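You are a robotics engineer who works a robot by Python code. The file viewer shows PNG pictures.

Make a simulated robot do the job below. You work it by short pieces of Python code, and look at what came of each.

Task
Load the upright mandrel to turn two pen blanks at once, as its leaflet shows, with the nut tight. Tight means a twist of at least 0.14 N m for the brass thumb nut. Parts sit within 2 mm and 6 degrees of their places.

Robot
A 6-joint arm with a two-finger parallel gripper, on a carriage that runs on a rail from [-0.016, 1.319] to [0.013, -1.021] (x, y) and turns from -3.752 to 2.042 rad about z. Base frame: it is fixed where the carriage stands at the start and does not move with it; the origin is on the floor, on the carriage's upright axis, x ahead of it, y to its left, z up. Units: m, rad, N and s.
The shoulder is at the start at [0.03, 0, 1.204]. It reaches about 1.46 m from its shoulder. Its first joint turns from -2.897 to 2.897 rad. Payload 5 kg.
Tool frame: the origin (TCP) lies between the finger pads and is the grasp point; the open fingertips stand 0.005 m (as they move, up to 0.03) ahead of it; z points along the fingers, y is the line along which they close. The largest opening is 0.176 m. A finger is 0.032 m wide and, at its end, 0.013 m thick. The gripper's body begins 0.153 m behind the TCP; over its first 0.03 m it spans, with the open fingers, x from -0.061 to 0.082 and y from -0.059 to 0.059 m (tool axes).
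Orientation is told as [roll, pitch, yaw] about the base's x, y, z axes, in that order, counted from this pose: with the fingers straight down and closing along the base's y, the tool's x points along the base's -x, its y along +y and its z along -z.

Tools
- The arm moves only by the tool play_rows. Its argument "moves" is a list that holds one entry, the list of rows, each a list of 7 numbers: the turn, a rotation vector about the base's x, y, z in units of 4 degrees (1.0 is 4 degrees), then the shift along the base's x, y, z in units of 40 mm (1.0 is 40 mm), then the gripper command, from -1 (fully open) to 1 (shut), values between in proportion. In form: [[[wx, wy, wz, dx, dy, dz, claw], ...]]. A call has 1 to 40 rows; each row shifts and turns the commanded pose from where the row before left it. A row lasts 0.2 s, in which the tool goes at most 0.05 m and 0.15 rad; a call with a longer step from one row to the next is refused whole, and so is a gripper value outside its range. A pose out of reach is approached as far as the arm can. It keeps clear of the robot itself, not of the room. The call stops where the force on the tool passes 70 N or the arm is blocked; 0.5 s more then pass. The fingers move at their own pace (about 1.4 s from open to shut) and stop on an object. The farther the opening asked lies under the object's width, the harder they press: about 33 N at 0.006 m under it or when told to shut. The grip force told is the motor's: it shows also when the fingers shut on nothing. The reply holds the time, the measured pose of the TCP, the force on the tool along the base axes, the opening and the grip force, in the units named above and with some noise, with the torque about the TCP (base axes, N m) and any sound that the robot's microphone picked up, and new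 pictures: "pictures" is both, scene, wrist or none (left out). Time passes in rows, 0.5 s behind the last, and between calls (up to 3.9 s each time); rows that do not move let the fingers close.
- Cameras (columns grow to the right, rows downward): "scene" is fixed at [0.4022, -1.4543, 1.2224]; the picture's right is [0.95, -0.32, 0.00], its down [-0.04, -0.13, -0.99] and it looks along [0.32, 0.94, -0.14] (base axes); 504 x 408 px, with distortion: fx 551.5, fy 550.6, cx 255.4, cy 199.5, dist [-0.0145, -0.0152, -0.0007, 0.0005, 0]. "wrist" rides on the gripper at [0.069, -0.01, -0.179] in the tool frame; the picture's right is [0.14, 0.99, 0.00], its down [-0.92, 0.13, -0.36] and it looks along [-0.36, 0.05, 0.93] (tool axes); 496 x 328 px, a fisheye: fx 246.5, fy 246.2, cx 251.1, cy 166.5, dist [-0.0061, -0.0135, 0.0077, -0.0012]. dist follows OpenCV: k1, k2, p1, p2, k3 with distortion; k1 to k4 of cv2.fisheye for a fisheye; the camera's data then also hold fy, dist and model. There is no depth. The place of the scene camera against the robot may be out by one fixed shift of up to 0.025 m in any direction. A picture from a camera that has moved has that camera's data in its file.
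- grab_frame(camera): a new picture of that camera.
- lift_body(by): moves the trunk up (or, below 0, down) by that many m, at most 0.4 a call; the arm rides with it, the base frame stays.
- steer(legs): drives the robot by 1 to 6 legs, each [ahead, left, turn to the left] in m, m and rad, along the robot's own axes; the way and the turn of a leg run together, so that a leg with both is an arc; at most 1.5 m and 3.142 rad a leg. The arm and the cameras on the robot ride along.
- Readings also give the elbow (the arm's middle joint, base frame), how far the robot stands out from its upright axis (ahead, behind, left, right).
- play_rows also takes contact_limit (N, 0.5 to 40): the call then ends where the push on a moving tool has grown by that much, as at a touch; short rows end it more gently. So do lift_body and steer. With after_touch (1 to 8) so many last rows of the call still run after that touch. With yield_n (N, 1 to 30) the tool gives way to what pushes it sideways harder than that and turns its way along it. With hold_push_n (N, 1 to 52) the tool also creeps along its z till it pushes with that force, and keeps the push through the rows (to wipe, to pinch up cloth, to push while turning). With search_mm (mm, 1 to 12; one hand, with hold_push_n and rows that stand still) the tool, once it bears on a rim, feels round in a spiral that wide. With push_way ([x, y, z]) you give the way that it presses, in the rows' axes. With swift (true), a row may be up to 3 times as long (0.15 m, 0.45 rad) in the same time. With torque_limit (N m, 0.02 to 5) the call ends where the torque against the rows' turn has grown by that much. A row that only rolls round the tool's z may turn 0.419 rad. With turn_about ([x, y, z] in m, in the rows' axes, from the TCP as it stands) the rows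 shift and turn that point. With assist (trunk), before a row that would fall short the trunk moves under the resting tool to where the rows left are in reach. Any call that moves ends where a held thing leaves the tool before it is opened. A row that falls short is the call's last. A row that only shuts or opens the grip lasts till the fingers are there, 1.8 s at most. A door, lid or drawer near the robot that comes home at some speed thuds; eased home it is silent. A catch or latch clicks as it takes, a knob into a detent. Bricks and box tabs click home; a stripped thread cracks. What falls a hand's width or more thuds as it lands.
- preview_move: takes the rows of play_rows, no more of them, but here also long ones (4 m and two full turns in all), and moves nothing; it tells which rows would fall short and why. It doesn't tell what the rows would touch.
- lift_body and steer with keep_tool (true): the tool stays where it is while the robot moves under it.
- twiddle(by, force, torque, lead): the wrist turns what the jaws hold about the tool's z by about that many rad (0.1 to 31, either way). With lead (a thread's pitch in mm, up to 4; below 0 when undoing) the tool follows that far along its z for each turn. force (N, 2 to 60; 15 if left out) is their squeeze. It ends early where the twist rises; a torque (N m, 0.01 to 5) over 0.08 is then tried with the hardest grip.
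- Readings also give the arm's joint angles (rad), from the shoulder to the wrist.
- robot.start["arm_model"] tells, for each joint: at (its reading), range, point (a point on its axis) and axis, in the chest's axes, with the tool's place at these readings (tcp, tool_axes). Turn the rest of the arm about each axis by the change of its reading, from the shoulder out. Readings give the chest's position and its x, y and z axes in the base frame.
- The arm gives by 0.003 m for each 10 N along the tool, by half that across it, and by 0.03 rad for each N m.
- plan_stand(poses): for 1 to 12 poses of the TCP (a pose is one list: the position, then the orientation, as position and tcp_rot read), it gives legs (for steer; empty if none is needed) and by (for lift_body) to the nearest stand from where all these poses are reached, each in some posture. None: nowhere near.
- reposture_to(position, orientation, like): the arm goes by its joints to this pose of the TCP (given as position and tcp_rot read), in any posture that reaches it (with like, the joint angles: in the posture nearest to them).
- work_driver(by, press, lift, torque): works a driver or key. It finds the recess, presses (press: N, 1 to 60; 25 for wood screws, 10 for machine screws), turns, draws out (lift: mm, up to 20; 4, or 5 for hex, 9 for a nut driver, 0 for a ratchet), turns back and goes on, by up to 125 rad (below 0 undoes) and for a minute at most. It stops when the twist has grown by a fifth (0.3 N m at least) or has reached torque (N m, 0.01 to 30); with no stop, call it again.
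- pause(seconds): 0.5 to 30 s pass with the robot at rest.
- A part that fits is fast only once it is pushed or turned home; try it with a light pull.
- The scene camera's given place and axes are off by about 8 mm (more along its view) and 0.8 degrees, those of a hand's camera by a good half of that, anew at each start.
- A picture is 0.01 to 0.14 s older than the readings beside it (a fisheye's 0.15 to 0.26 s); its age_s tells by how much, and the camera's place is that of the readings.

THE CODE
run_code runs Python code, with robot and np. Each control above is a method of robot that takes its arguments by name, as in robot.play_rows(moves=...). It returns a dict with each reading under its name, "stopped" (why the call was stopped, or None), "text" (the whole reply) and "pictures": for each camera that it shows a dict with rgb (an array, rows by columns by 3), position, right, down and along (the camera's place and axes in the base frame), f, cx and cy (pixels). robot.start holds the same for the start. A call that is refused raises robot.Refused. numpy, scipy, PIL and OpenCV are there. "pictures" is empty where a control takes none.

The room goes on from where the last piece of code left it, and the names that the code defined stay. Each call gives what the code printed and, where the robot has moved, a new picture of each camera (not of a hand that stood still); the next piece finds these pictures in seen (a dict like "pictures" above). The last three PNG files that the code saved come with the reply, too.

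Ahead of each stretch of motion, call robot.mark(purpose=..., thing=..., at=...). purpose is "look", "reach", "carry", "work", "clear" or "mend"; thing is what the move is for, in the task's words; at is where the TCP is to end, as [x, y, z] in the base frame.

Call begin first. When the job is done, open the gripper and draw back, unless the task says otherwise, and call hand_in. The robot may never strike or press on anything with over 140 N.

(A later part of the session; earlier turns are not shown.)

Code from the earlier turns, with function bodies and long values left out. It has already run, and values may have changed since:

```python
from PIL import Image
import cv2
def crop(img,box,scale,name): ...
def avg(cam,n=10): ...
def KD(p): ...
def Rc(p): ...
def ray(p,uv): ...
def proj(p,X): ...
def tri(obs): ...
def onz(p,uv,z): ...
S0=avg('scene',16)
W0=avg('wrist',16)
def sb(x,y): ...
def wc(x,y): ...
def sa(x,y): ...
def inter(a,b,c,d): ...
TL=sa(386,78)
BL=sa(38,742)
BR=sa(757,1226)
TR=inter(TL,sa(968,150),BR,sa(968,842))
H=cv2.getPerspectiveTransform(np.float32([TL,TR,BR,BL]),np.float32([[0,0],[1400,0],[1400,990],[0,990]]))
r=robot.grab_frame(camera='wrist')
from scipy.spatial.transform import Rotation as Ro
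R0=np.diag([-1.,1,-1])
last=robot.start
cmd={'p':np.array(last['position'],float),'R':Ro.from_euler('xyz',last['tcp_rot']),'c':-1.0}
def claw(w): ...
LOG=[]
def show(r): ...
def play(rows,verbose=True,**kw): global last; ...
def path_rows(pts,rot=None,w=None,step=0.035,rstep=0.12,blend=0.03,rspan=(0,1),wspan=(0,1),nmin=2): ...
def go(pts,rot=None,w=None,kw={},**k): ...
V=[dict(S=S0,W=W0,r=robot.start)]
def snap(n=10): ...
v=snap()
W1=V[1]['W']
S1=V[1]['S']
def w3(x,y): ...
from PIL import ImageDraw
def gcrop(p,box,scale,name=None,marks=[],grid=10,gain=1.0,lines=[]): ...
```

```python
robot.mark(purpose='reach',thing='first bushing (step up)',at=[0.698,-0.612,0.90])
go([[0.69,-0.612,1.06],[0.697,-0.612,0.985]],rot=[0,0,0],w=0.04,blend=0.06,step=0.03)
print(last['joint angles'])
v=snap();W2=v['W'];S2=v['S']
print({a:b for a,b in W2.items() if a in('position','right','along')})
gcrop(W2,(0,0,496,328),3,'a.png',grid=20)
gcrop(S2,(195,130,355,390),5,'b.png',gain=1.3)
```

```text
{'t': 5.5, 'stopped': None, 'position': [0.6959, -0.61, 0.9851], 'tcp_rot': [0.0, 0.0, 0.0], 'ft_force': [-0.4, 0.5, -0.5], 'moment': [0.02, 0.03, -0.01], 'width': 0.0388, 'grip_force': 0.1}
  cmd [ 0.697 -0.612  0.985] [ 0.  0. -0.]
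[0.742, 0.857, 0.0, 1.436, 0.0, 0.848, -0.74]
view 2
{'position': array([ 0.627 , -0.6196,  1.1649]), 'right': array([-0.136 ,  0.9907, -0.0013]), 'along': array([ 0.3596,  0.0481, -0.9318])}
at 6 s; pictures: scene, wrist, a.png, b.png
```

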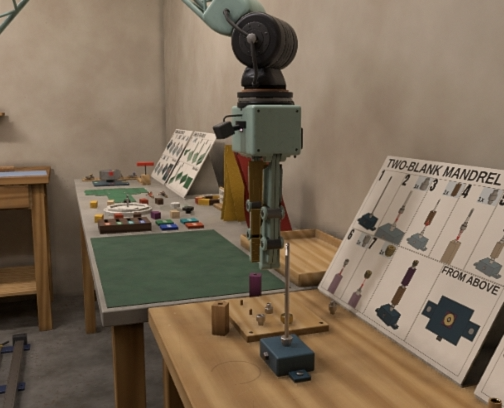

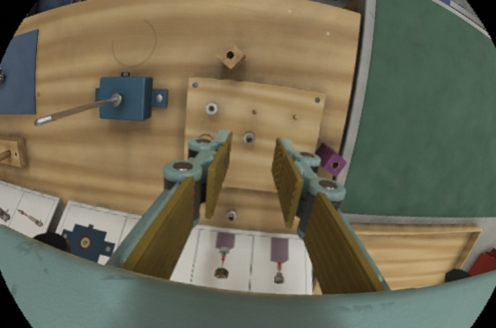

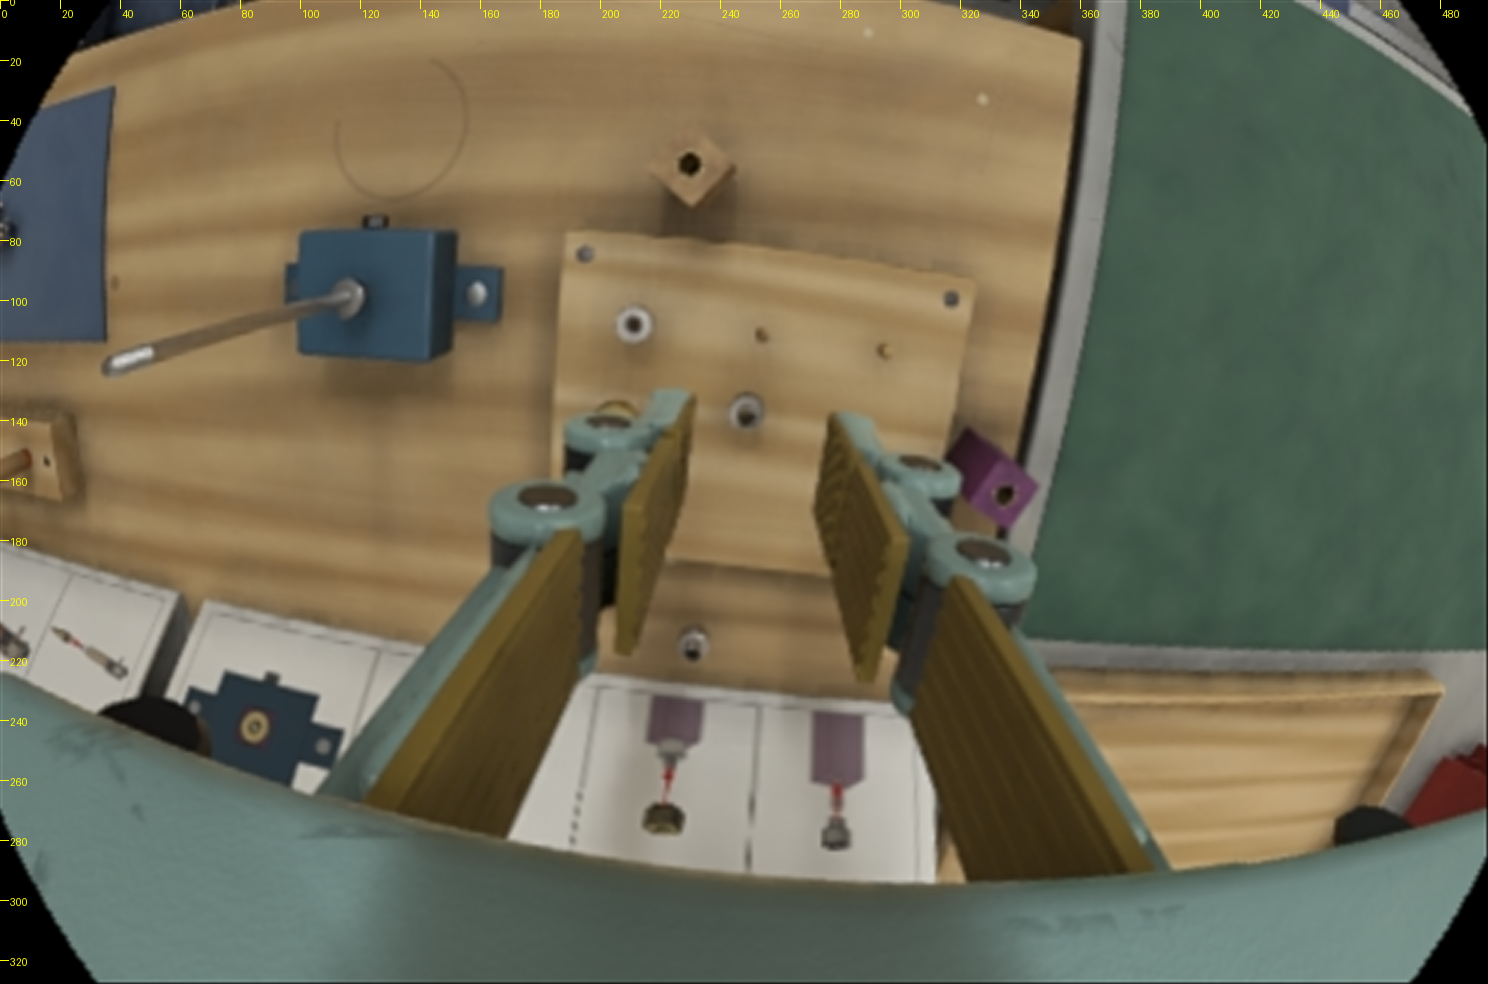

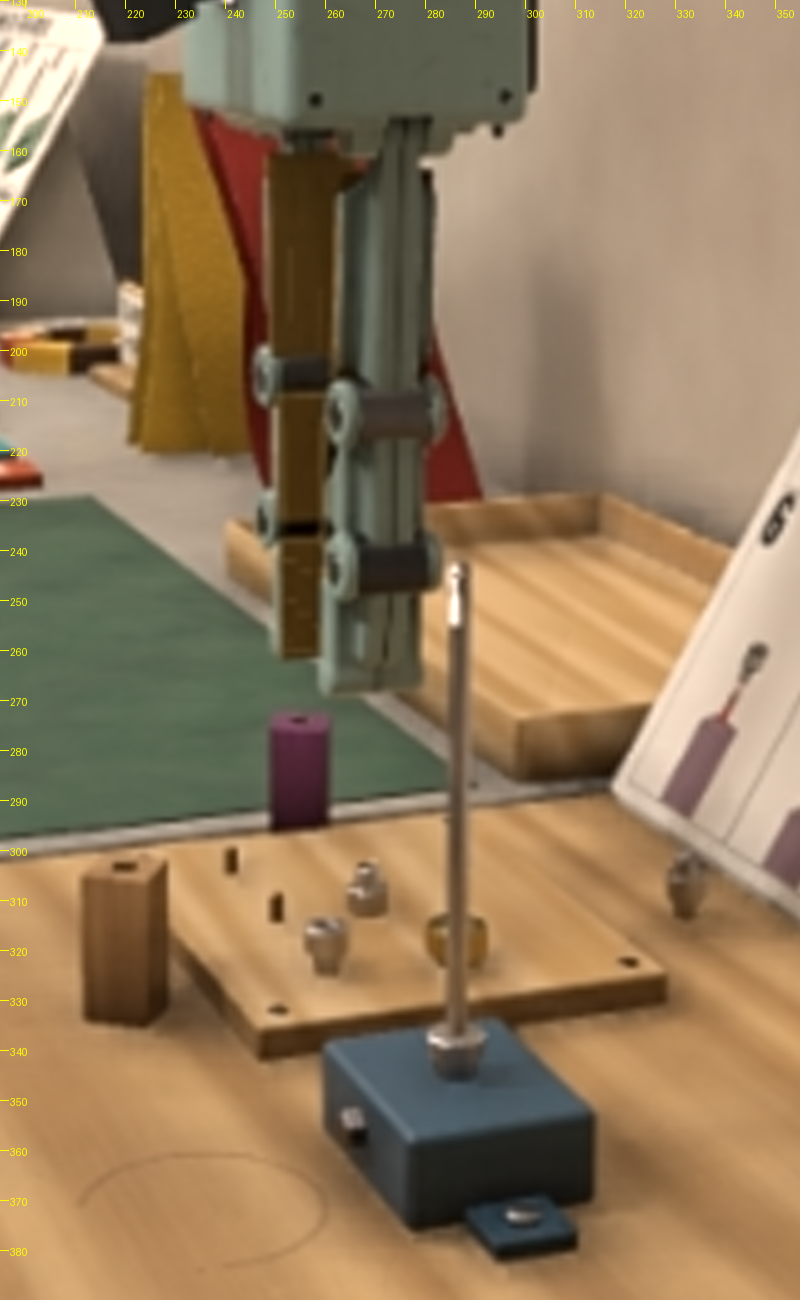

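```python
def gray(p): return p['flt']@np.array([.3,.55,.15])
def blob(p,uv,r=3.0,sign=-1,frac=0.5):
    g=gray(p)*sign;u,v=uv
    for it in range(4):
        xs=np.arange(-r,r+.01,.125);X,Y=np.meshgrid(xs,xs);m=X**2+Y**2<=r*r
        G=cv2.remap(g.astype(np.float32),(X+u).astype(np.float32),(Y+v).astype(np.float32),cv2.INTER_CUBIC)
        ring=m&(X**2+Y**2>(r-.7)**2);bg=np.median(G[ring]);pk=G[X**2+Y**2<(r*.6)**2].max()
        w=np.clip((G-(bg+(pk-bg)*(frac-.15)))/((pk-bg)*.3),0,1)*m
        u+=(w*X).sum()/w.sum();v+=(w*Y).sum()/w.sum()
    return (round(float(u),2),round(float(v),2))
def montage(items,name,half=9,scale=10,cols=8,gain=1.3):
    ims=[]
    for lab,p,uv in items:
        im=gcrop(p,(uv[0]-half,uv[1]-half,uv[0]+half+.01,uv[1]+half+.01),scale,marks=[uv],grid=0,gain=gain);ImageDraw.Draw(im).text((2,2),f'{lab} {uv[0]:.1f},{uv[1]:.1f}',fill='cyan');ims.append(im)
    s=2*half*scale;o=Image.new('RGB',(cols*s,((len(ims)-1)//cols+1)*s))
    for i,im in enumerate(ims):o.paste(im,(i%cols*s,i//cols*s))
    o.save(name)
obs={} # (view, cam, name)->uv
def add(vi,cam,name,uv,r=None,sign=-1):
    obs[(vi,cam,name)]=blob(V[vi][cam],uv,r,sign) if r else tuple(uv)
for n,uv,r,sg in [('h1',(195,84.7),4.5,-1),('h3',(317,99.7),4.5,-1),('brown',(230,54.7),6,-1),('bA',(211.3,108.3),4.5,-1),('bB',(248.7,138.3),3.7,-1),('purple',(334.7,165),5,-1),('mid',(230.7,217.5),3.2,-1),('spot1',(327.5,33),3.5,1),('spot2',(289.3,11),3.5,1),('dot',(38.3,94.3),3.5,-1),('rack',(15.3,153.7),3.5,-1),('sR',(159.3,97.7),None,1)]: add(2,'W',n,uv,r,sg)
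for n,uv,r,sg in [('h1',(202.7,132),3.3,-1),('h4',(271.7,196.8),3.3,-1),('brown',(224.2,118.3),4.5,-1),('bB',(237.3,166.8),2.8,-1),('mid',(226.7,215.6),2.5,-1),('spot1',(289.8,94.7),3,1),('spot2',(264,80.3),3,1),('dot',(83.7,127.8),3,-1),('rack',(63.5,170.3),3,-1),('sR',(179.5,138.5),None,1),('sL',(136.3,134.3),None,1)]: add(1,'W',n,uv,r,sg)
for n,uv,r,sg in [('h1',wc(722,333),2.8,-1),('h2',wc(726,517),2.8,-1),('h3',wc(1051,373),2.8,-1),('h4',wc(1024,557),2.8,-1),('brown',wc(803,329),3,-1),('spot1',wc(1085,195),2.5,1),('dot',wc(197,242),2.5,-1),('rack',wc(119,396),2.5,-1),('sR',wc(628,341),None,1),('sL',wc(438,310),None,1),('nut',wc(761,463),None,1)]: add(0,'W',n,uv,r,sg)
for n,uv,r,sg in [('h1',sb(393,716),3.5,-1),('h2',sb(882,650),3.5,-1),('brown',sb(177,516),3.8,-1),('purple',sb(423,311),None,-1),('bA',sb(459,597),None,-1),('bB',sb(516,514),None,-1),('sL',sb(735,1001),None,1)]: add(0,'S',n,uv,r,sg)
add(1,'S','g1',(190.8,42),3);add(1,'S','g2',(232.4,43.5),3);add(2,'S','g1',(258,150),3);add(2,'S','g2',(296,149),3)
montage([(f'{k[0]}{k[1]}{k[2]}',V[k[0]][k[1]],uv) for k,uv in obs.items()],'a.png')
gcrop(W2,(160,115,350,235),8,'b.png',gain=1.3)
gcrop(S2,(235,195,305,280),13,'c.png',gain=1.5,grid=5)
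```

```text
at 6 s; pictures: a.png, b.png, c.png
```

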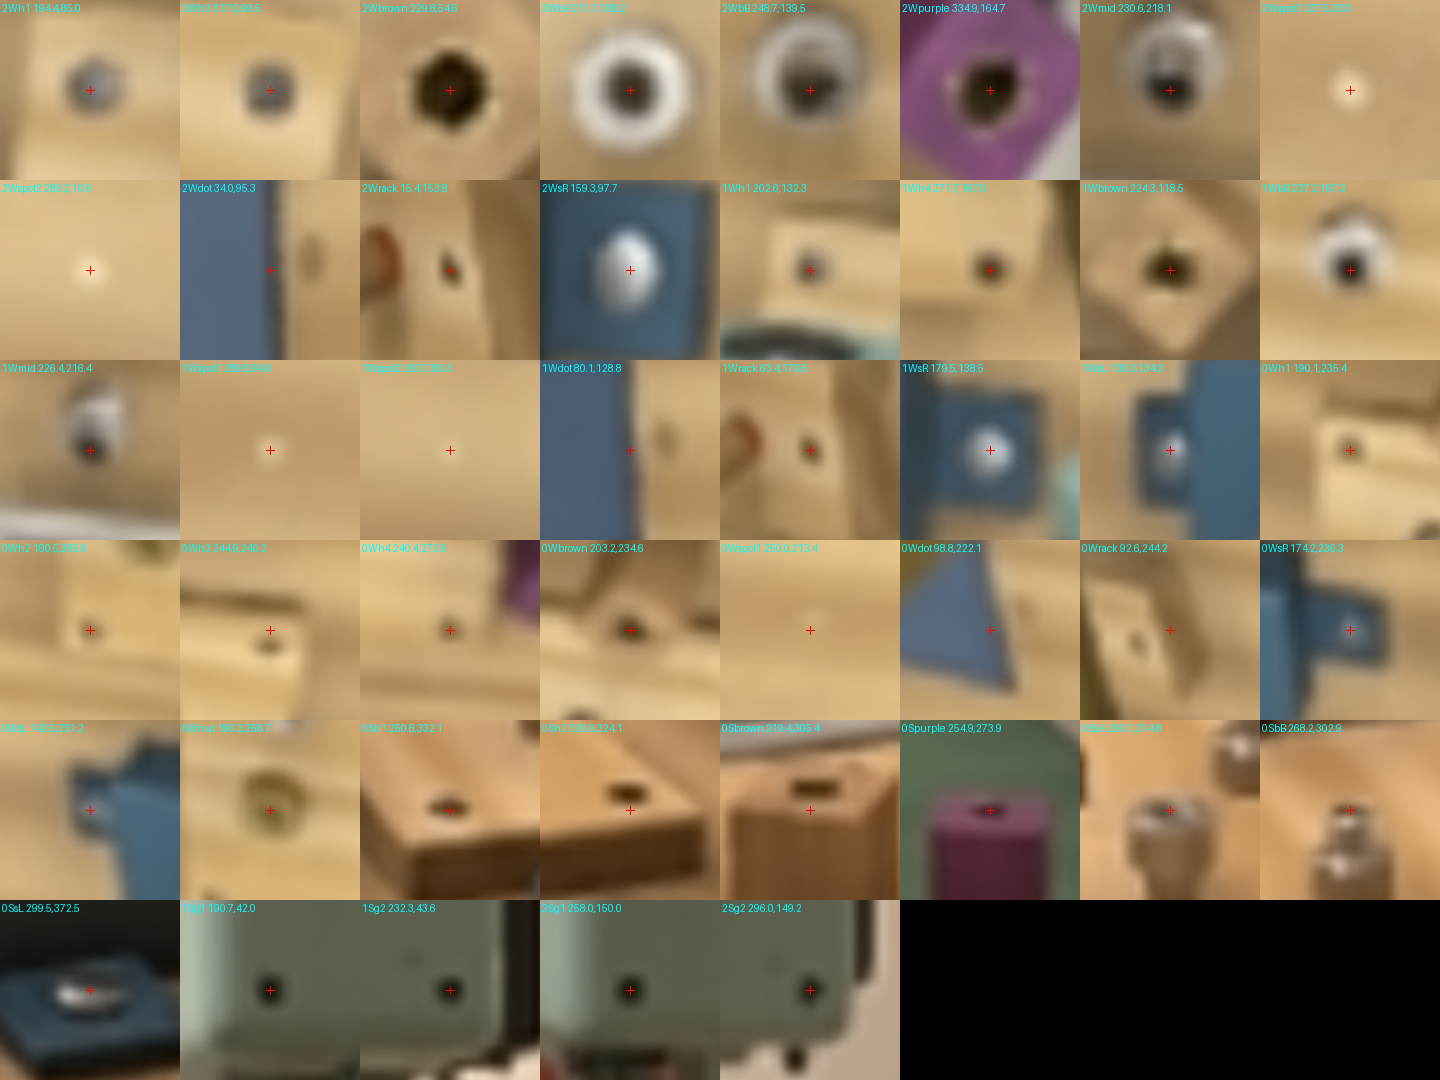

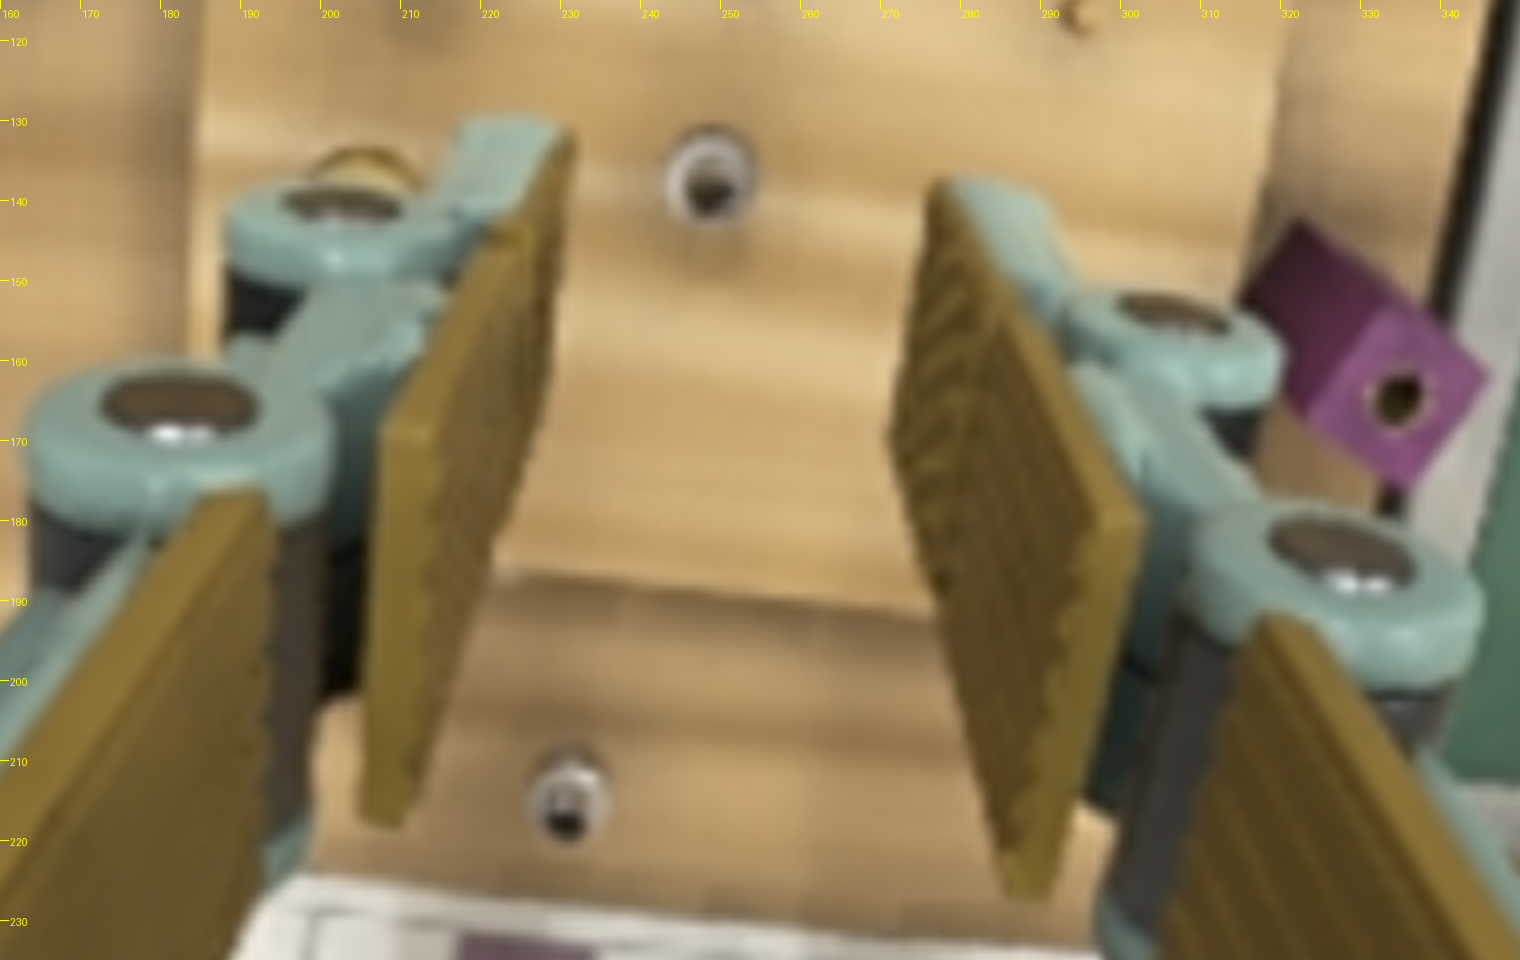

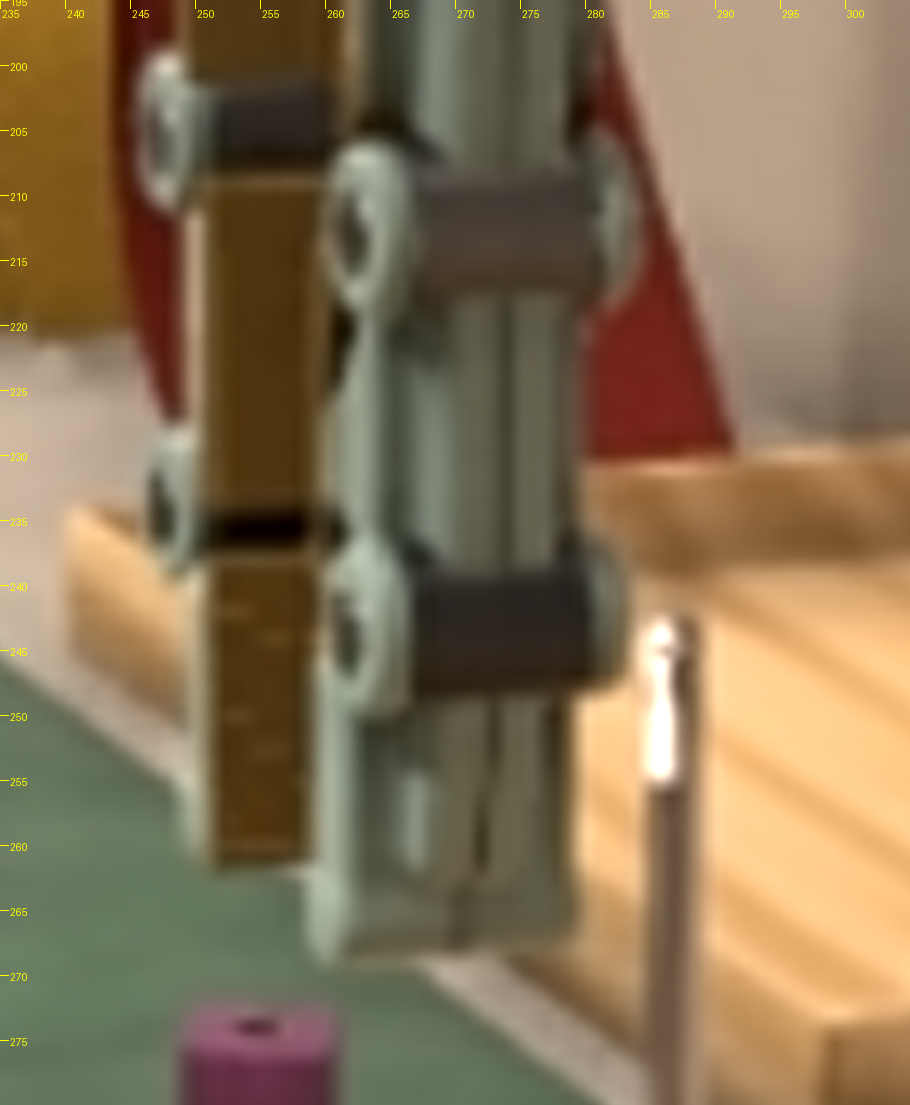

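```python
Wn=avg('wrist',10);Sn=avg('scene',10)
print({a:b for a,b in Wn.items() if a in('position','right','along','age_s')})
for n,r,sg in [('h3',4.5,-1),('brown',6,-1),('bA',4.5,-1)]:
    print(n,obs[(2,'W',n)],blob(Wn,obs[(2,'W',n)],r,sg))
for n in ['g1','g2']: print(obs[(2,'S',n)],blob(Sn,obs[(2,'S',n)],3))
print(robot.grab_frame(camera='wrist')['taken'])
d=np.abs(Wn['flt']-W2['flt']).mean(2);Image.fromarray(np.clip(d*8,0,255).astype(np.uint8)).resize((992,656)).save('a.png')
```

```text
{'position': array([ 0.627 , -0.6196,  1.1649]), 'right': array([-0.136 ,  0.9907, -0.0013]), 'along': array([ 0.3596,  0.0481, -0.9318]), 'age_s': 0.205}
h3 (317.03, 99.52) (317.04, 99.52)
brown (229.8, 54.61) (229.82, 54.62)
bA (211.06, 108.15) (211.07, 108.13)
(258.03, 149.96) (258.01, 149.96)
(295.99, 149.19) (295.99, 149.19)
at 6 s; pictures: a.png
```

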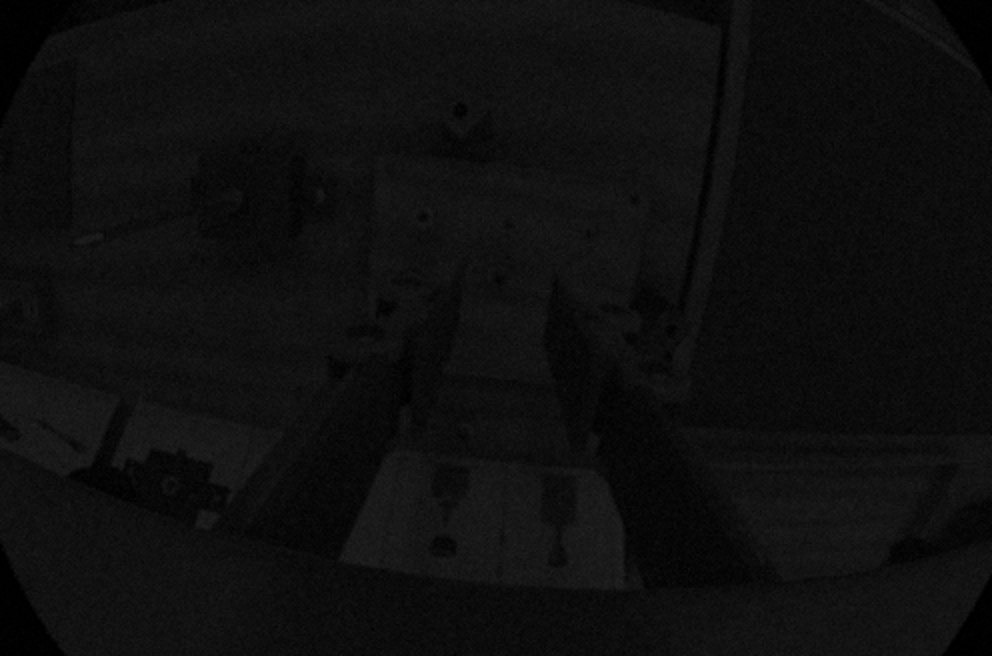

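```python
def rest(s=0.5):
    global last
    last=robot.pause(seconds=s);show(last);LOG.append(last);return last
rest();print(last['joint angles'])
v=snap();Wn=v['W'];Sn=v['S']
print({a:b for a,b in Wn.items() if a in('position','right','along','age_s')})
for n,r,sg in [('h3',4.5,-1),('brown',6,-1),('bA',4.5,-1)]:
    print(n,obs[(2,'W',n)],blob(Wn,obs[(2,'W',n)],r,sg))
for n in ['g1','g2']: print(obs[(2,'S',n)],blob(Sn,obs[(2,'S',n)],3))
```

```text
{'t': 6.0, 'stopped': None, 'position': [0.6958, -0.61, 0.9855], 'tcp_rot': [-0.001, -0.001, 0.0], 'ft_force': [-0.5, -0.3, -1.1], 'moment': [-0.01, 0.02, -0.03], 'width': 0.0388, 'grip_force': 0.1}
[0.742, 0.855, 0.0, 1.438, 0.0, 0.845, -0.74]
view 3
{'position': array([ 0.6267, -0.6194,  1.1652]), 'right': array([-0.136 ,  0.9907, -0.0024]), 'along': array([ 0.3609,  0.0473, -0.9314]), 'age_s': 0.215}
h3 (317.03, 99.52) (317.54, 99.08)
brown (229.8, 54.61) (229.88, 53.96)
bA (211.06, 108.15) (211.05, 107.61)
(258.03, 149.96) (257.8, 149.76)
(295.99, 149.19) (295.8, 148.87)
at 6 s; pictures: scene, wrist
```

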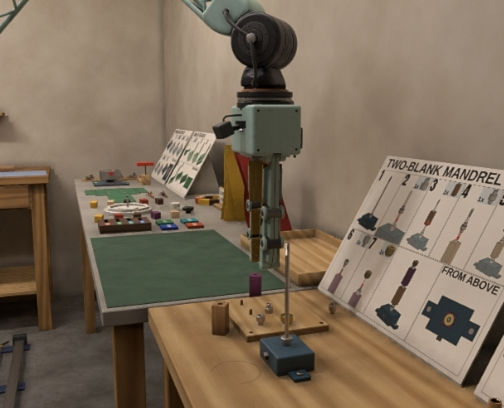

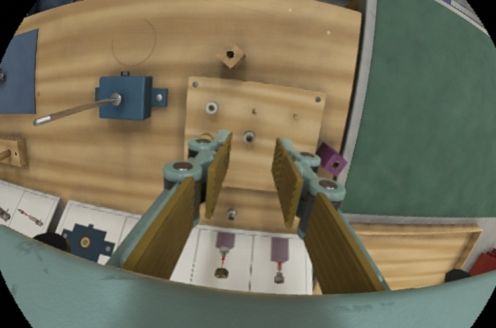

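```python
from scipy.optimize import least_squares
for k,uv in {(2,'W','dot'):(38.2,94.2),(1,'W','dot'):(83.7,127.9),(0,'W','dot'):(102.3,219.9),(0,'W','rack'):(89.3,245.6),(0,'W','h3'):(244.9,241.7),(0,'S','h2'):(320.7,322.4),(0,'S','brown'):(219.9,303.2),(0,'S','h1'):(250.7,331.9),(0,'S','bA'):(260.1,314.8),(2,'W','h1'):(194.9,84.7),(2,'W','bB'):(248.5,139.0),(1,'W','bB'):(237.2,167.1),(1,'W','mid'):(226.4,216.1),(2,'W','mid'):(230.6,217.7)}.items(): obs[k]=uv
obs.pop((0,'W','spot1'))
obs[(0,'W','purple')]=wc(1089,542);obs[(0,'W','bA')]=wc(770,402);obs[(0,'S','mid')]=(332.6,301.3)
obs[(2,'W','tip')]=(36.0,122.3);obs[(1,'W','tip')]=(116.9,166.2);obs[(0,'S','tip')]=(286.8,242.8)
obs[(2,'W','collar')]=(114.5,99.4);obs[(1,'W','collar')]=(150.6,141.3);obs[(0,'S','collar')]=(286.2,336.9)
obs[(0,'S','nut')]=(286.4,314.6)
# table corner
obs[(2,'W','corner')]=(360.5,13.3);obs[(1,'W','corner')]=w3(946,235);obs[(0,'W','corner')]=wc(1199,122);obs[(0,'S','corner')]=(147.7,307.7)
# gripper features in view 2
G={('W','cU',-1):(182.5,165.8),('W','cU',1):(327.8,184.3),('W','cL',-1):(202.7,140.7),('W','cL',1):(306.7,154.3),('S','cU',-1):(262.1,212.7),('S','cU',1):(247.1,205.3),('S','cL',-1):(261.7,243.6),('S','cL',1):(247.4,234.0),
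('W','pF',-1):(231.9,131.3),('W','pB',-1):(228.4,163.5),('W','pF',1):(275.8,137.3),('W','pB',1):(270.6,169.5),('S','pF',1):(251.2,261.8)}
Rtc=(Ro.from_euler('xyz',V[2]['r']['tcp_rot']).as_matrix()@R0).T@Ro.from_matrix(Rc(V[2]['W'])).as_matrix()
ptc=(Ro.from_euler('xyz',V[2]['r']['tcp_rot']).as_matrix()@R0).T@(V[2]['W']['position']-np.array(V[2]['r']['position']))
def toolpose(v):
    Rt=Ro.from_matrix(Rc(v['W'])).as_matrix()@Rtc.T; return v['W']['position']-Rt@ptc,Rt
def mk(p,pos,R):
    q=dict(p);q['position']=pos;q['right'],q['down'],q['along']=R.T;return q
rv=lambda x:Ro.from_rotvec(x).as_matrix()
def BA(verbose=True):
    global cal,PT,GP,DV
    views=sorted({k[0] for k in obs});names=sorted({k[2] for k in obs})
    X0=[]
    for n in names:
        if n in('g1','g2'): X0.append([0.03 if n=='g1' else -0.03,-0.05,-0.16])
        else: X0.append(tri([(V[k[0]][k[1]],uv) for k,uv in obs.items() if k[2]==n])[0])
    x0=np.r_[np.zeros(12),[.016,.04,-.06,.016,.037,-.012,.013,.028],np.zeros(6*len(views)),np.ravel(X0)]
    def un(x): return x[:12],x[12:20],dict(zip(views,x[20:20+6*len(views)].reshape(-1,6))),dict(zip(names,x[20+6*len(views):].reshape(-1,3)))
    def f(x,rep=False):
        c,g,dv,P=un(x);res=[]
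        Sc=mk(S0,S0['position']+c[:3],rv(c[3:6])@Ro.from_matrix(Rc(S0)).as_matrix());T={};Wc={}
        for i in views:
            p,R=toolpose(V[i]);p=p+dv[i][:3];R=rv(dv[i][3:])@R;T[i]=(p,R);Wc[i]=mk(W0,p+R@(ptc+c[6:9]),R@rv(c[9:12])@Rtc)
            s=3 if i==1 else 1
            res+=list(dv[i][:3]/.0005/s)+list(dv[i][3:]/.0015/s)
        for (i,cam,n),uv in obs.items():
            X=P[n] if n not in('g1','g2') else T[i][0]+T[i][1]@P[n]
            e=proj(Sc if cam=='S' else Wc[i],X)-uv;res+=list(e/.25)
            if rep and np.abs(e).max()>.4:print(i,cam,n,e.round(2))
        for (cam,n,sg),uv in G.items():
            X={'cU':[g[0],sg*g[1],g[2]],'cL':[g[3],sg*g[4],g[5]],'pF':[g[6],sg*.0194,g[7]],'pB':[-g[6],sg*.0194,g[7]]}[n]
            e=proj(Sc if cam=='S' else Wc[2],T[2][0]+T[2][1]@np.array(X))-uv;res+=list(e/(.25 if n[0]=='c' else .5))
            if rep and np.abs(e).max()>.4:print(cam,n,sg,e.round(2))
        res+=list(c[:3]/.018)+list(c[3:6]/.012)+list(c[6:9]/.004)+list(c[9:12]/.007)
        res+=[(P[a][2]-P['h1'][2])/.0003 for a in('h2','h3','h4')]+[(P[a][2]-P['spot1'][2])/.0005 for a in('spot2','dot','corner')]+[(P['sL'][2]-P['sR'][2])/.0005]
        res+=list((P['tip']-P['collar'])[:2]/.0003)+list(((P['sL']+P['sR'])/2-P['collar'])[:2]/.0007)+[(P['g1'][0]+P['g2'][0])/.002,(P['g1'][1]-P['g2'][1])/.0003,(P['g1'][2]-P['g2'][2])/.0003]
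        return np.array(res)
    o=least_squares(f,x0,loss='soft_l1',x_scale=.001);f(o.x,verbose)
    cal,GP,DV,PT=un(o.x);sd=un(np.sqrt(np.diag(np.linalg.inv(o.jac.T@o.jac))))
    if verbose:
        print('cost',o.cost);print('cal',cal.round(4),'\nsd',sd[0].round(4));print('grip',GP.round(4),sd[1].round(4))
        for i in views:print(i,DV[i].round(4))
        for n in names:print(n,PT[n].round(4),sd[3][n].round(4))
np.set_printoptions(suppress=True,linewidth=150)
BA()
```

```text
0 W h1 [-0.1  -0.46]
0 W sL [ 0.41 -0.03]
1 W collar [ 0.08 -0.41]
0 W corner [0.09 0.42]
W pF -1 [0.83 0.06]
W pB -1 [0.56 0.26]
W pB 1 [-0.36 -0.45]
cost 23.07475616153229
cal [-0.005  -0.0117 -0.0267 -0.0081  0.0049  0.0037 -0.0027 -0.0002 -0.0007 -0.0004  0.0037 -0.0001] 
sd [0.0026 0.0034 0.005  0.003  0.0025 0.0028 0.0006 0.0003 0.0041 0.0018 0.002  0.0017]
grip [ 0.0162  0.0397 -0.0616  0.0165  0.0382 -0.0111  0.0155  0.0332] [0.0005 0.0002 0.0041 0.0005 0.0002 0.0042 0.0003 0.0043]
0 [ 0.0001 -0.0001  0.0002 -0.001  -0.0008 -0.0007]
1 [ 0.0006  0.0002 -0.0008  0.0034 -0.0008  0.0017]
2 [-0.0002  0.0001 -0.0001  0.0005  0.0006 -0.    ]
bA [ 0.6721 -0.6608  0.8816] [0.0008 0.0007 0.0043]
bB [ 0.7034 -0.6126  0.8824] [0.0008 0.0007 0.0043]
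brown [ 0.6095 -0.6448  0.9029] [0.0007 0.0006 0.0042]
collar [ 0.669  -0.7829  0.8925] [0.0008 0.0009 0.0043]
corner [ 0.5141 -0.4898  0.8536] [0.0009 0.0008 0.0043]
dot [ 0.6679 -0.9767  0.8536] [0.0011 0.0017 0.0043]
g1 [ 0.0326 -0.068  -0.1631] [0.0013 0.0035 0.0042]
g2 [-0.0291 -0.068  -0.1632] [0.0014 0.0035 0.0042]
h1 [ 0.6478 -0.6864  0.8657] [0.0008 0.0007 0.0043]
h2 [ 0.7683 -0.6848  0.8657] [0.001  0.001  0.0043]
h3 [ 0.6449 -0.5353  0.8657] [0.0008 0.0008 0.0043]
h4 [ 0.7672 -0.5331  0.8658] [0.0012 0.0009 0.0043]
mid [ 0.8202 -0.6225  0.8756] [0.001  0.0008 0.0043]
nut [ 0.7157 -0.6652  0.8782] [0.001  0.001  0.0043]
purple [ 0.7137 -0.5084  0.9042] [0.0008 0.0008 0.0043]
rack [ 0.774  -1.0408  0.8768] [0.0016 0.0023 0.0045]
sL [ 0.6694 -0.8302  0.8607] [0.001  0.0013 0.0043]
sR [ 0.6678 -0.7336  0.8603] [0.0009 0.0008 0.0044]
spot1 [ 0.5556 -0.5322  0.8535] [0.0008 0.0008 0.0043]
spot2 [ 0.5363 -0.5848  0.8534] [0.0009 0.0007 0.0043]
tip [ 0.6689 -0.7829  1.0272] [0.0008 0.0009 0.0042]
at 6 s; pictures: none, as the robot has not moved
```

```python
def SC(p): return mk(p,S0['position']+cal[:3],rv(cal[3:6])@Ro.from_matrix(Rc(S0)).as_matrix())
def TP(i):
    p,R=toolpose(V[i]);i=i%len(V)
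    if i in DV: p=p+DV[i][:3];R=rv(DV[i][3:])@R
    return p,R
def WC(i):
    p,R=TP(i);return mk(V[i]['W'],p+R@(ptc+cal[6:9]),R@rv(cal[9:12])@Rtc)
def WT(i): return mk(V[i]['W'],ptc+cal[6:9],rv(cal[9:12])@Rtc) # in the tool frame
def plane(p,O,a,b,ra,rb,sc=12,gain=1.4,tick=5,circ=[],lab=''):
    # a to the right, b up, mm
    A,B=np.meshgrid(np.arange(ra[0],ra[1],1/sc),np.arange(rb[1],rb[0],-1/sc))
    X=np.array(O)+A[...,None]*np.array(a)/1000+B[...,None]*np.array(b)/1000
    u=proj(p,X.reshape(-1,3)).reshape(*A.shape,2).astype(np.float32)
    o=cv2.remap(p['flt'].astype(np.float32),u[...,0],u[...,1],cv2.INTER_CUBIC)
    im=Image.fromarray(np.clip(o*gain,0,255).astype(np.uint8));d=ImageDraw.Draw(im)
    for x in range(int(np.ceil(ra[0]/tick))*tick,int(ra[1]),tick):
        d.text(((x-ra[0])*sc-3,0),str(x),fill='yellow')
        for y in range(int(np.ceil(rb[0]/tick))*tick,int(rb[1]),tick):
            px,py=(x-ra[0])*sc,(rb[1]-y)*sc;d.ellipse([px-1,py-1,px+1,py+1],fill='red' if x==0 or y==0 else 'cyan')
    for y in range(int(np.ceil(rb[0]/tick))*tick,int(rb[1]),tick): d.text((0,(rb[1]-y)*sc-5),str(y),fill='yellow')
    for cx,cy,r in circ: d.ellipse([(cx-r-ra[0])*sc,(rb[1]-cy-r)*sc,(cx+r-ra[0])*sc,(rb[1]-cy+r)*sc],outline=(0,255,0))
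    d.text((25,14),lab,fill='white')
    return im
def side(S,O,ra=(-15,15),rb=(-10,30),**k):
    p=SC(S);d=np.array(O)-p['position'];a=np.array([d[1],-d[0],0]);a/=np.linalg.norm(a)
    return plane(p,O,a,[0,0,1],ra,rb,**k)
def top(i,O,r=15,**k): return plane(WC(i),O,[1,0,0],[0,1,0],(-r,r),(-r,r),**k)
def hcat(ims,name=None):
    o=Image.new('RGB',(sum(i.width+4 for i in ims),max(i.height for i in ims)));x=0
    for i in ims:o.paste(i,(x,0));x+=i.width+4
    if name:o.save(name)
    return o
zb=.8655;zt=.8535
hcat([side(S0,[*PT[n][:2],z],lab=n) for n,z in[('bB',zb),('bA',zb),('mid',zt),('nut',zb)]],'a.png')
hcat([side(S0,PT['tip'],rb=(-40,20)),side(S0,PT['collar'],rb=(-30,30)),side(S0,[*PT['brown'][:2],zt],ra=(-18,18),rb=(-8,58)),side(S0,[*PT['purple'][:2],zt],ra=(-18,18),rb=(-8,58))],'b.png')
hcat([top(2,PT[n],r=18,sc=9,lab=n) for n in['bB','bA','mid','brown','purple']],'c.png')
```

```text
at 6 s; pictures: a.png, b.png, c.png
```

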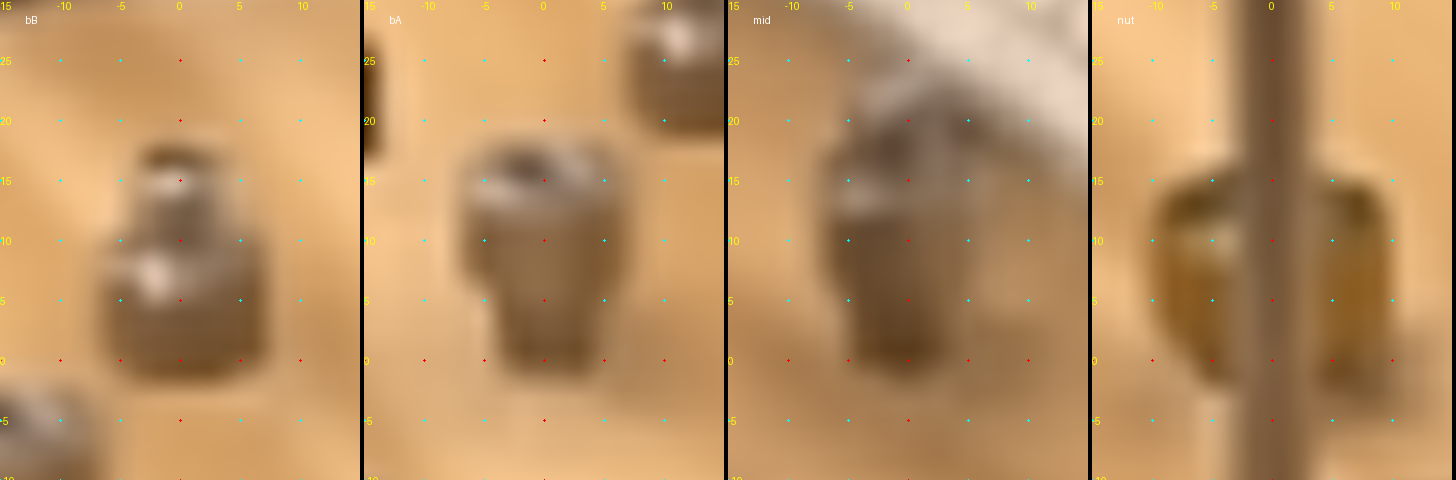

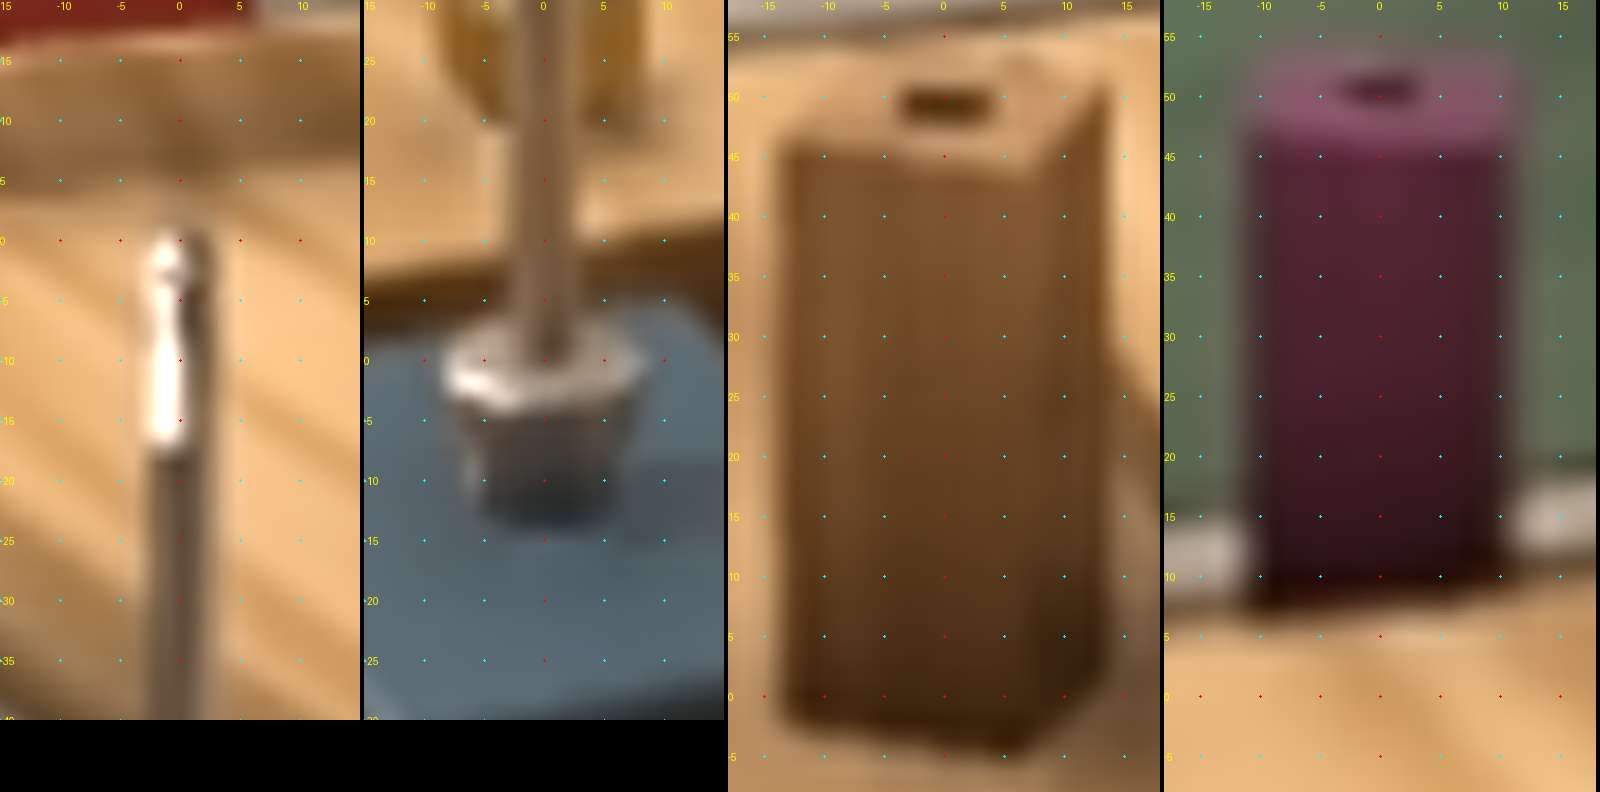

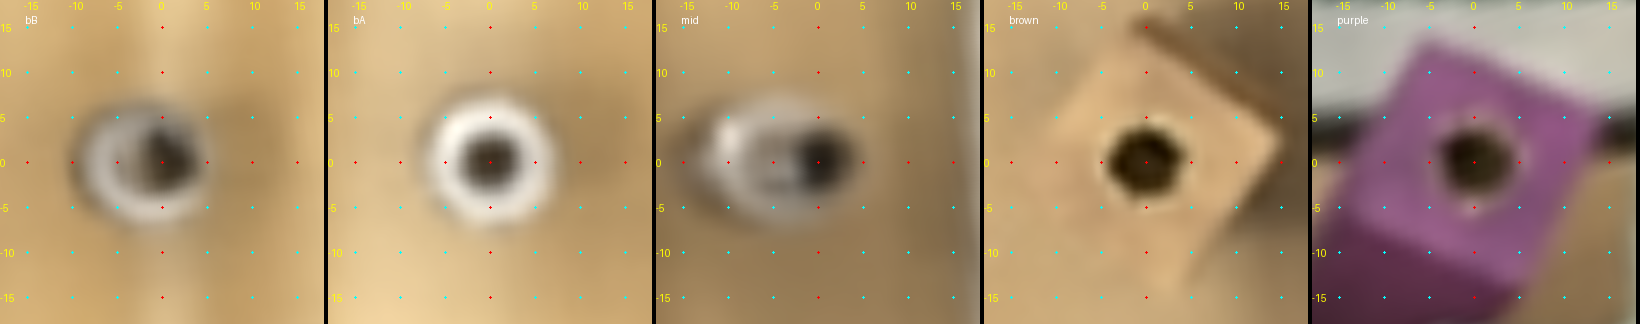

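```python
def sync():
    cmd['p']=np.array(last['position'],float)
def still(n=2,c=None): return [[0,0,0,0,0,0,cmd['c'] if c is None else c]]*n
def go(pts,rot=None,w=None,kw={},settle=2,**k):
    sync();rows=path_rows(pts,rot,w,**k);rows+=still(settle,rows[-1][6]);return play(rows,**kw)
robot.mark(purpose='reach',thing='first bushing (step up)',at=[0.7034,-0.6126,0.900])
go([[0.7034,-0.6126,0.94],[0.7034,-0.6126,0.904]],step=0.02)
v=snap()
def finger_lines(i,cam,w):
    p,R=TP(i);L=[]
    for sg in(-1,1):
        L.append(proj(cam,[p+R@np.array(q) for q in[[GP[6],sg*w/2,0],[GP[6],sg*w/2,GP[7]],[-GP[6],sg*w/2,GP[7]],[-GP[6],sg*w/2,0]]]))
    return L
print(TP(-1)[0])
gcrop(v['W'],(150,10,380,210),5,'a.png',marks=[proj(WC(-1),PT[n]) for n in PT],lines=finger_lines(-1,WC(-1),.0388))
gcrop(v['S'],(235,275,305,335),13,'b.png',gain=1.5,grid=5,lines=finger_lines(-1,SC(v['S']),.0388))
```

```text
{'t': 7.8, 'stopped': None, 'position': [0.7036, -0.6133, 0.9049], 'tcp_rot': [-0.001, 0.0, 0.0], 'ft_force': [0.5, -0.6, -0.4], 'moment': [-0.01, 0.03, 0.01], 'width': 0.0388, 'grip_force': 0.0}
  cmd [ 0.7034 -0.6126  0.904 ] [ 0.  0. -0.]
view 4
[ 0.70420984 -0.61283334  0.90412372]
at 8 s; pictures: scene, wrist, a.png, b.png
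```

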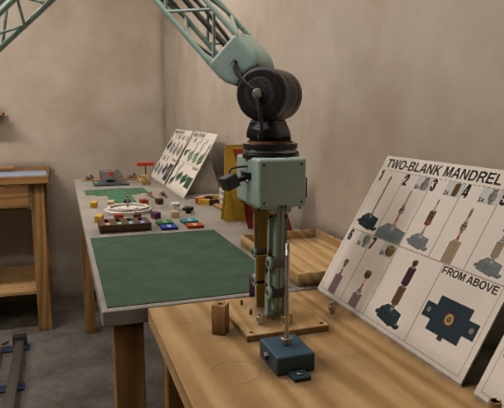

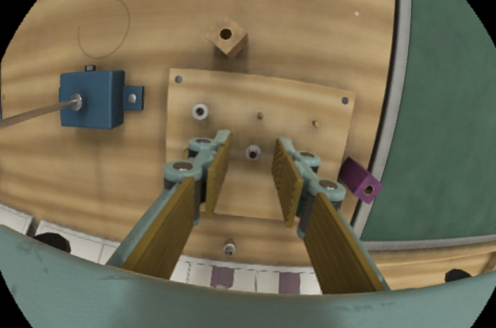

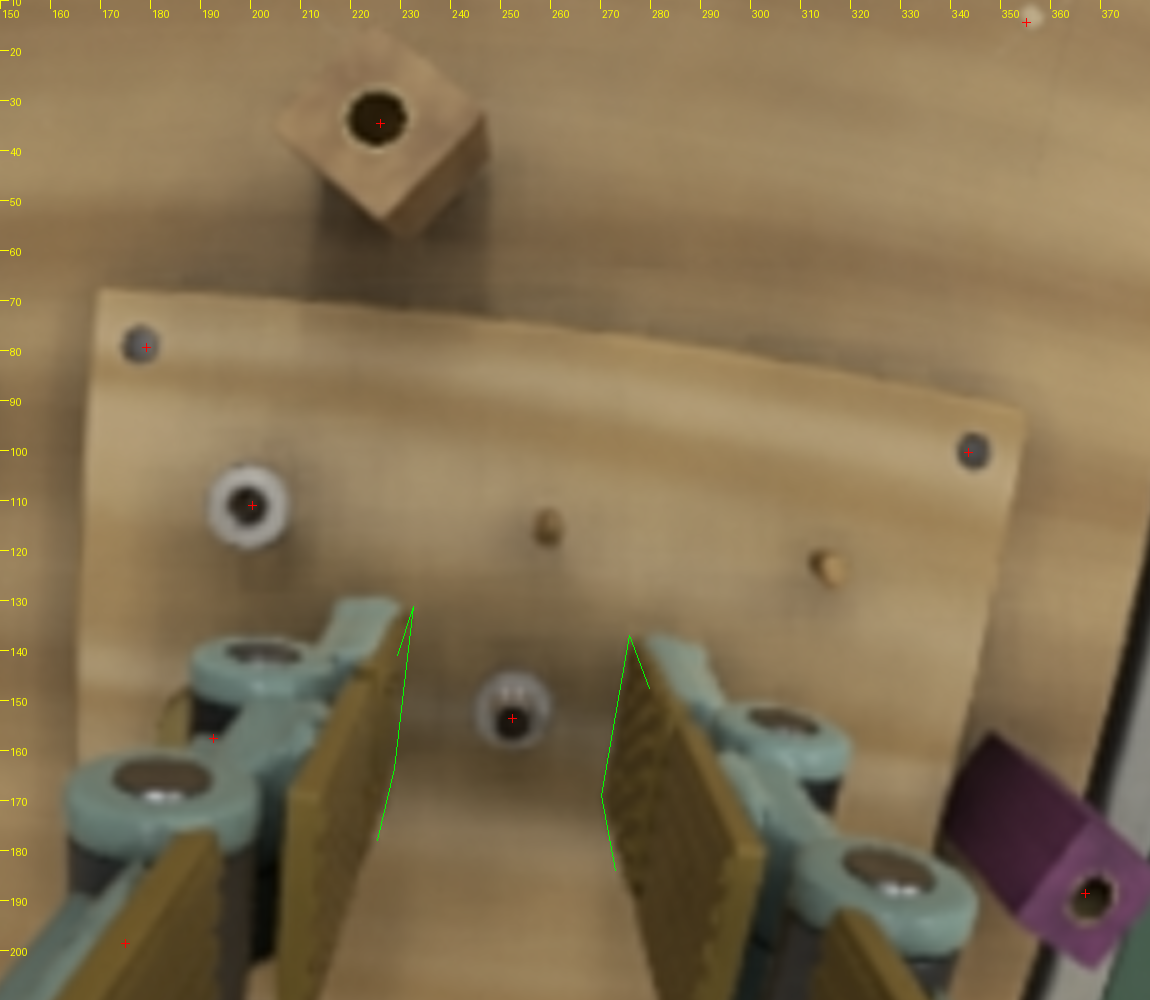

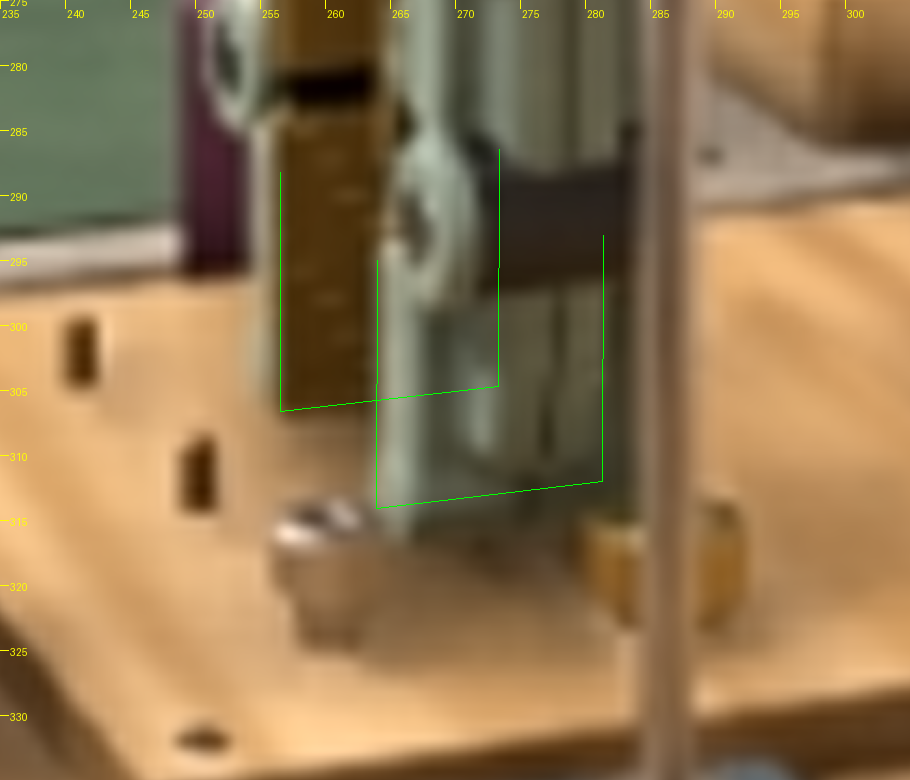

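```python
for n,uv,r,sg in [('h1',(178.2,79),5.5,-1),('h3',(344.8,100.3),5.5,-1),('brown',(225.4,33.6),8,-1),('bA',(199.6,111.2),6,-1),('bB',(252.4,154.4),5,-1),('purple',(368.2,189.3),6,-1),('spot1',(356.3,13.4),4,1)]: add(4,'W',n,uv,r,sg)
for n in['sR','mid','collar','dot']: add(4,'W',n,proj(WC(4),PT[n]+[0,0,.0028]))
p,R=TP(4)
for n in['g1','g2']: add(4,'S',n,proj(SC(S0),p+R@PT[n]),3)
montage([(f'{k[0]}{k[1]}{k[2]}',V[k[0]][k[1]],uv) for k,uv in obs.items() if k[0]==4],'a.png',half=10)
```

```text
at 8 s; pictures: a.png
```

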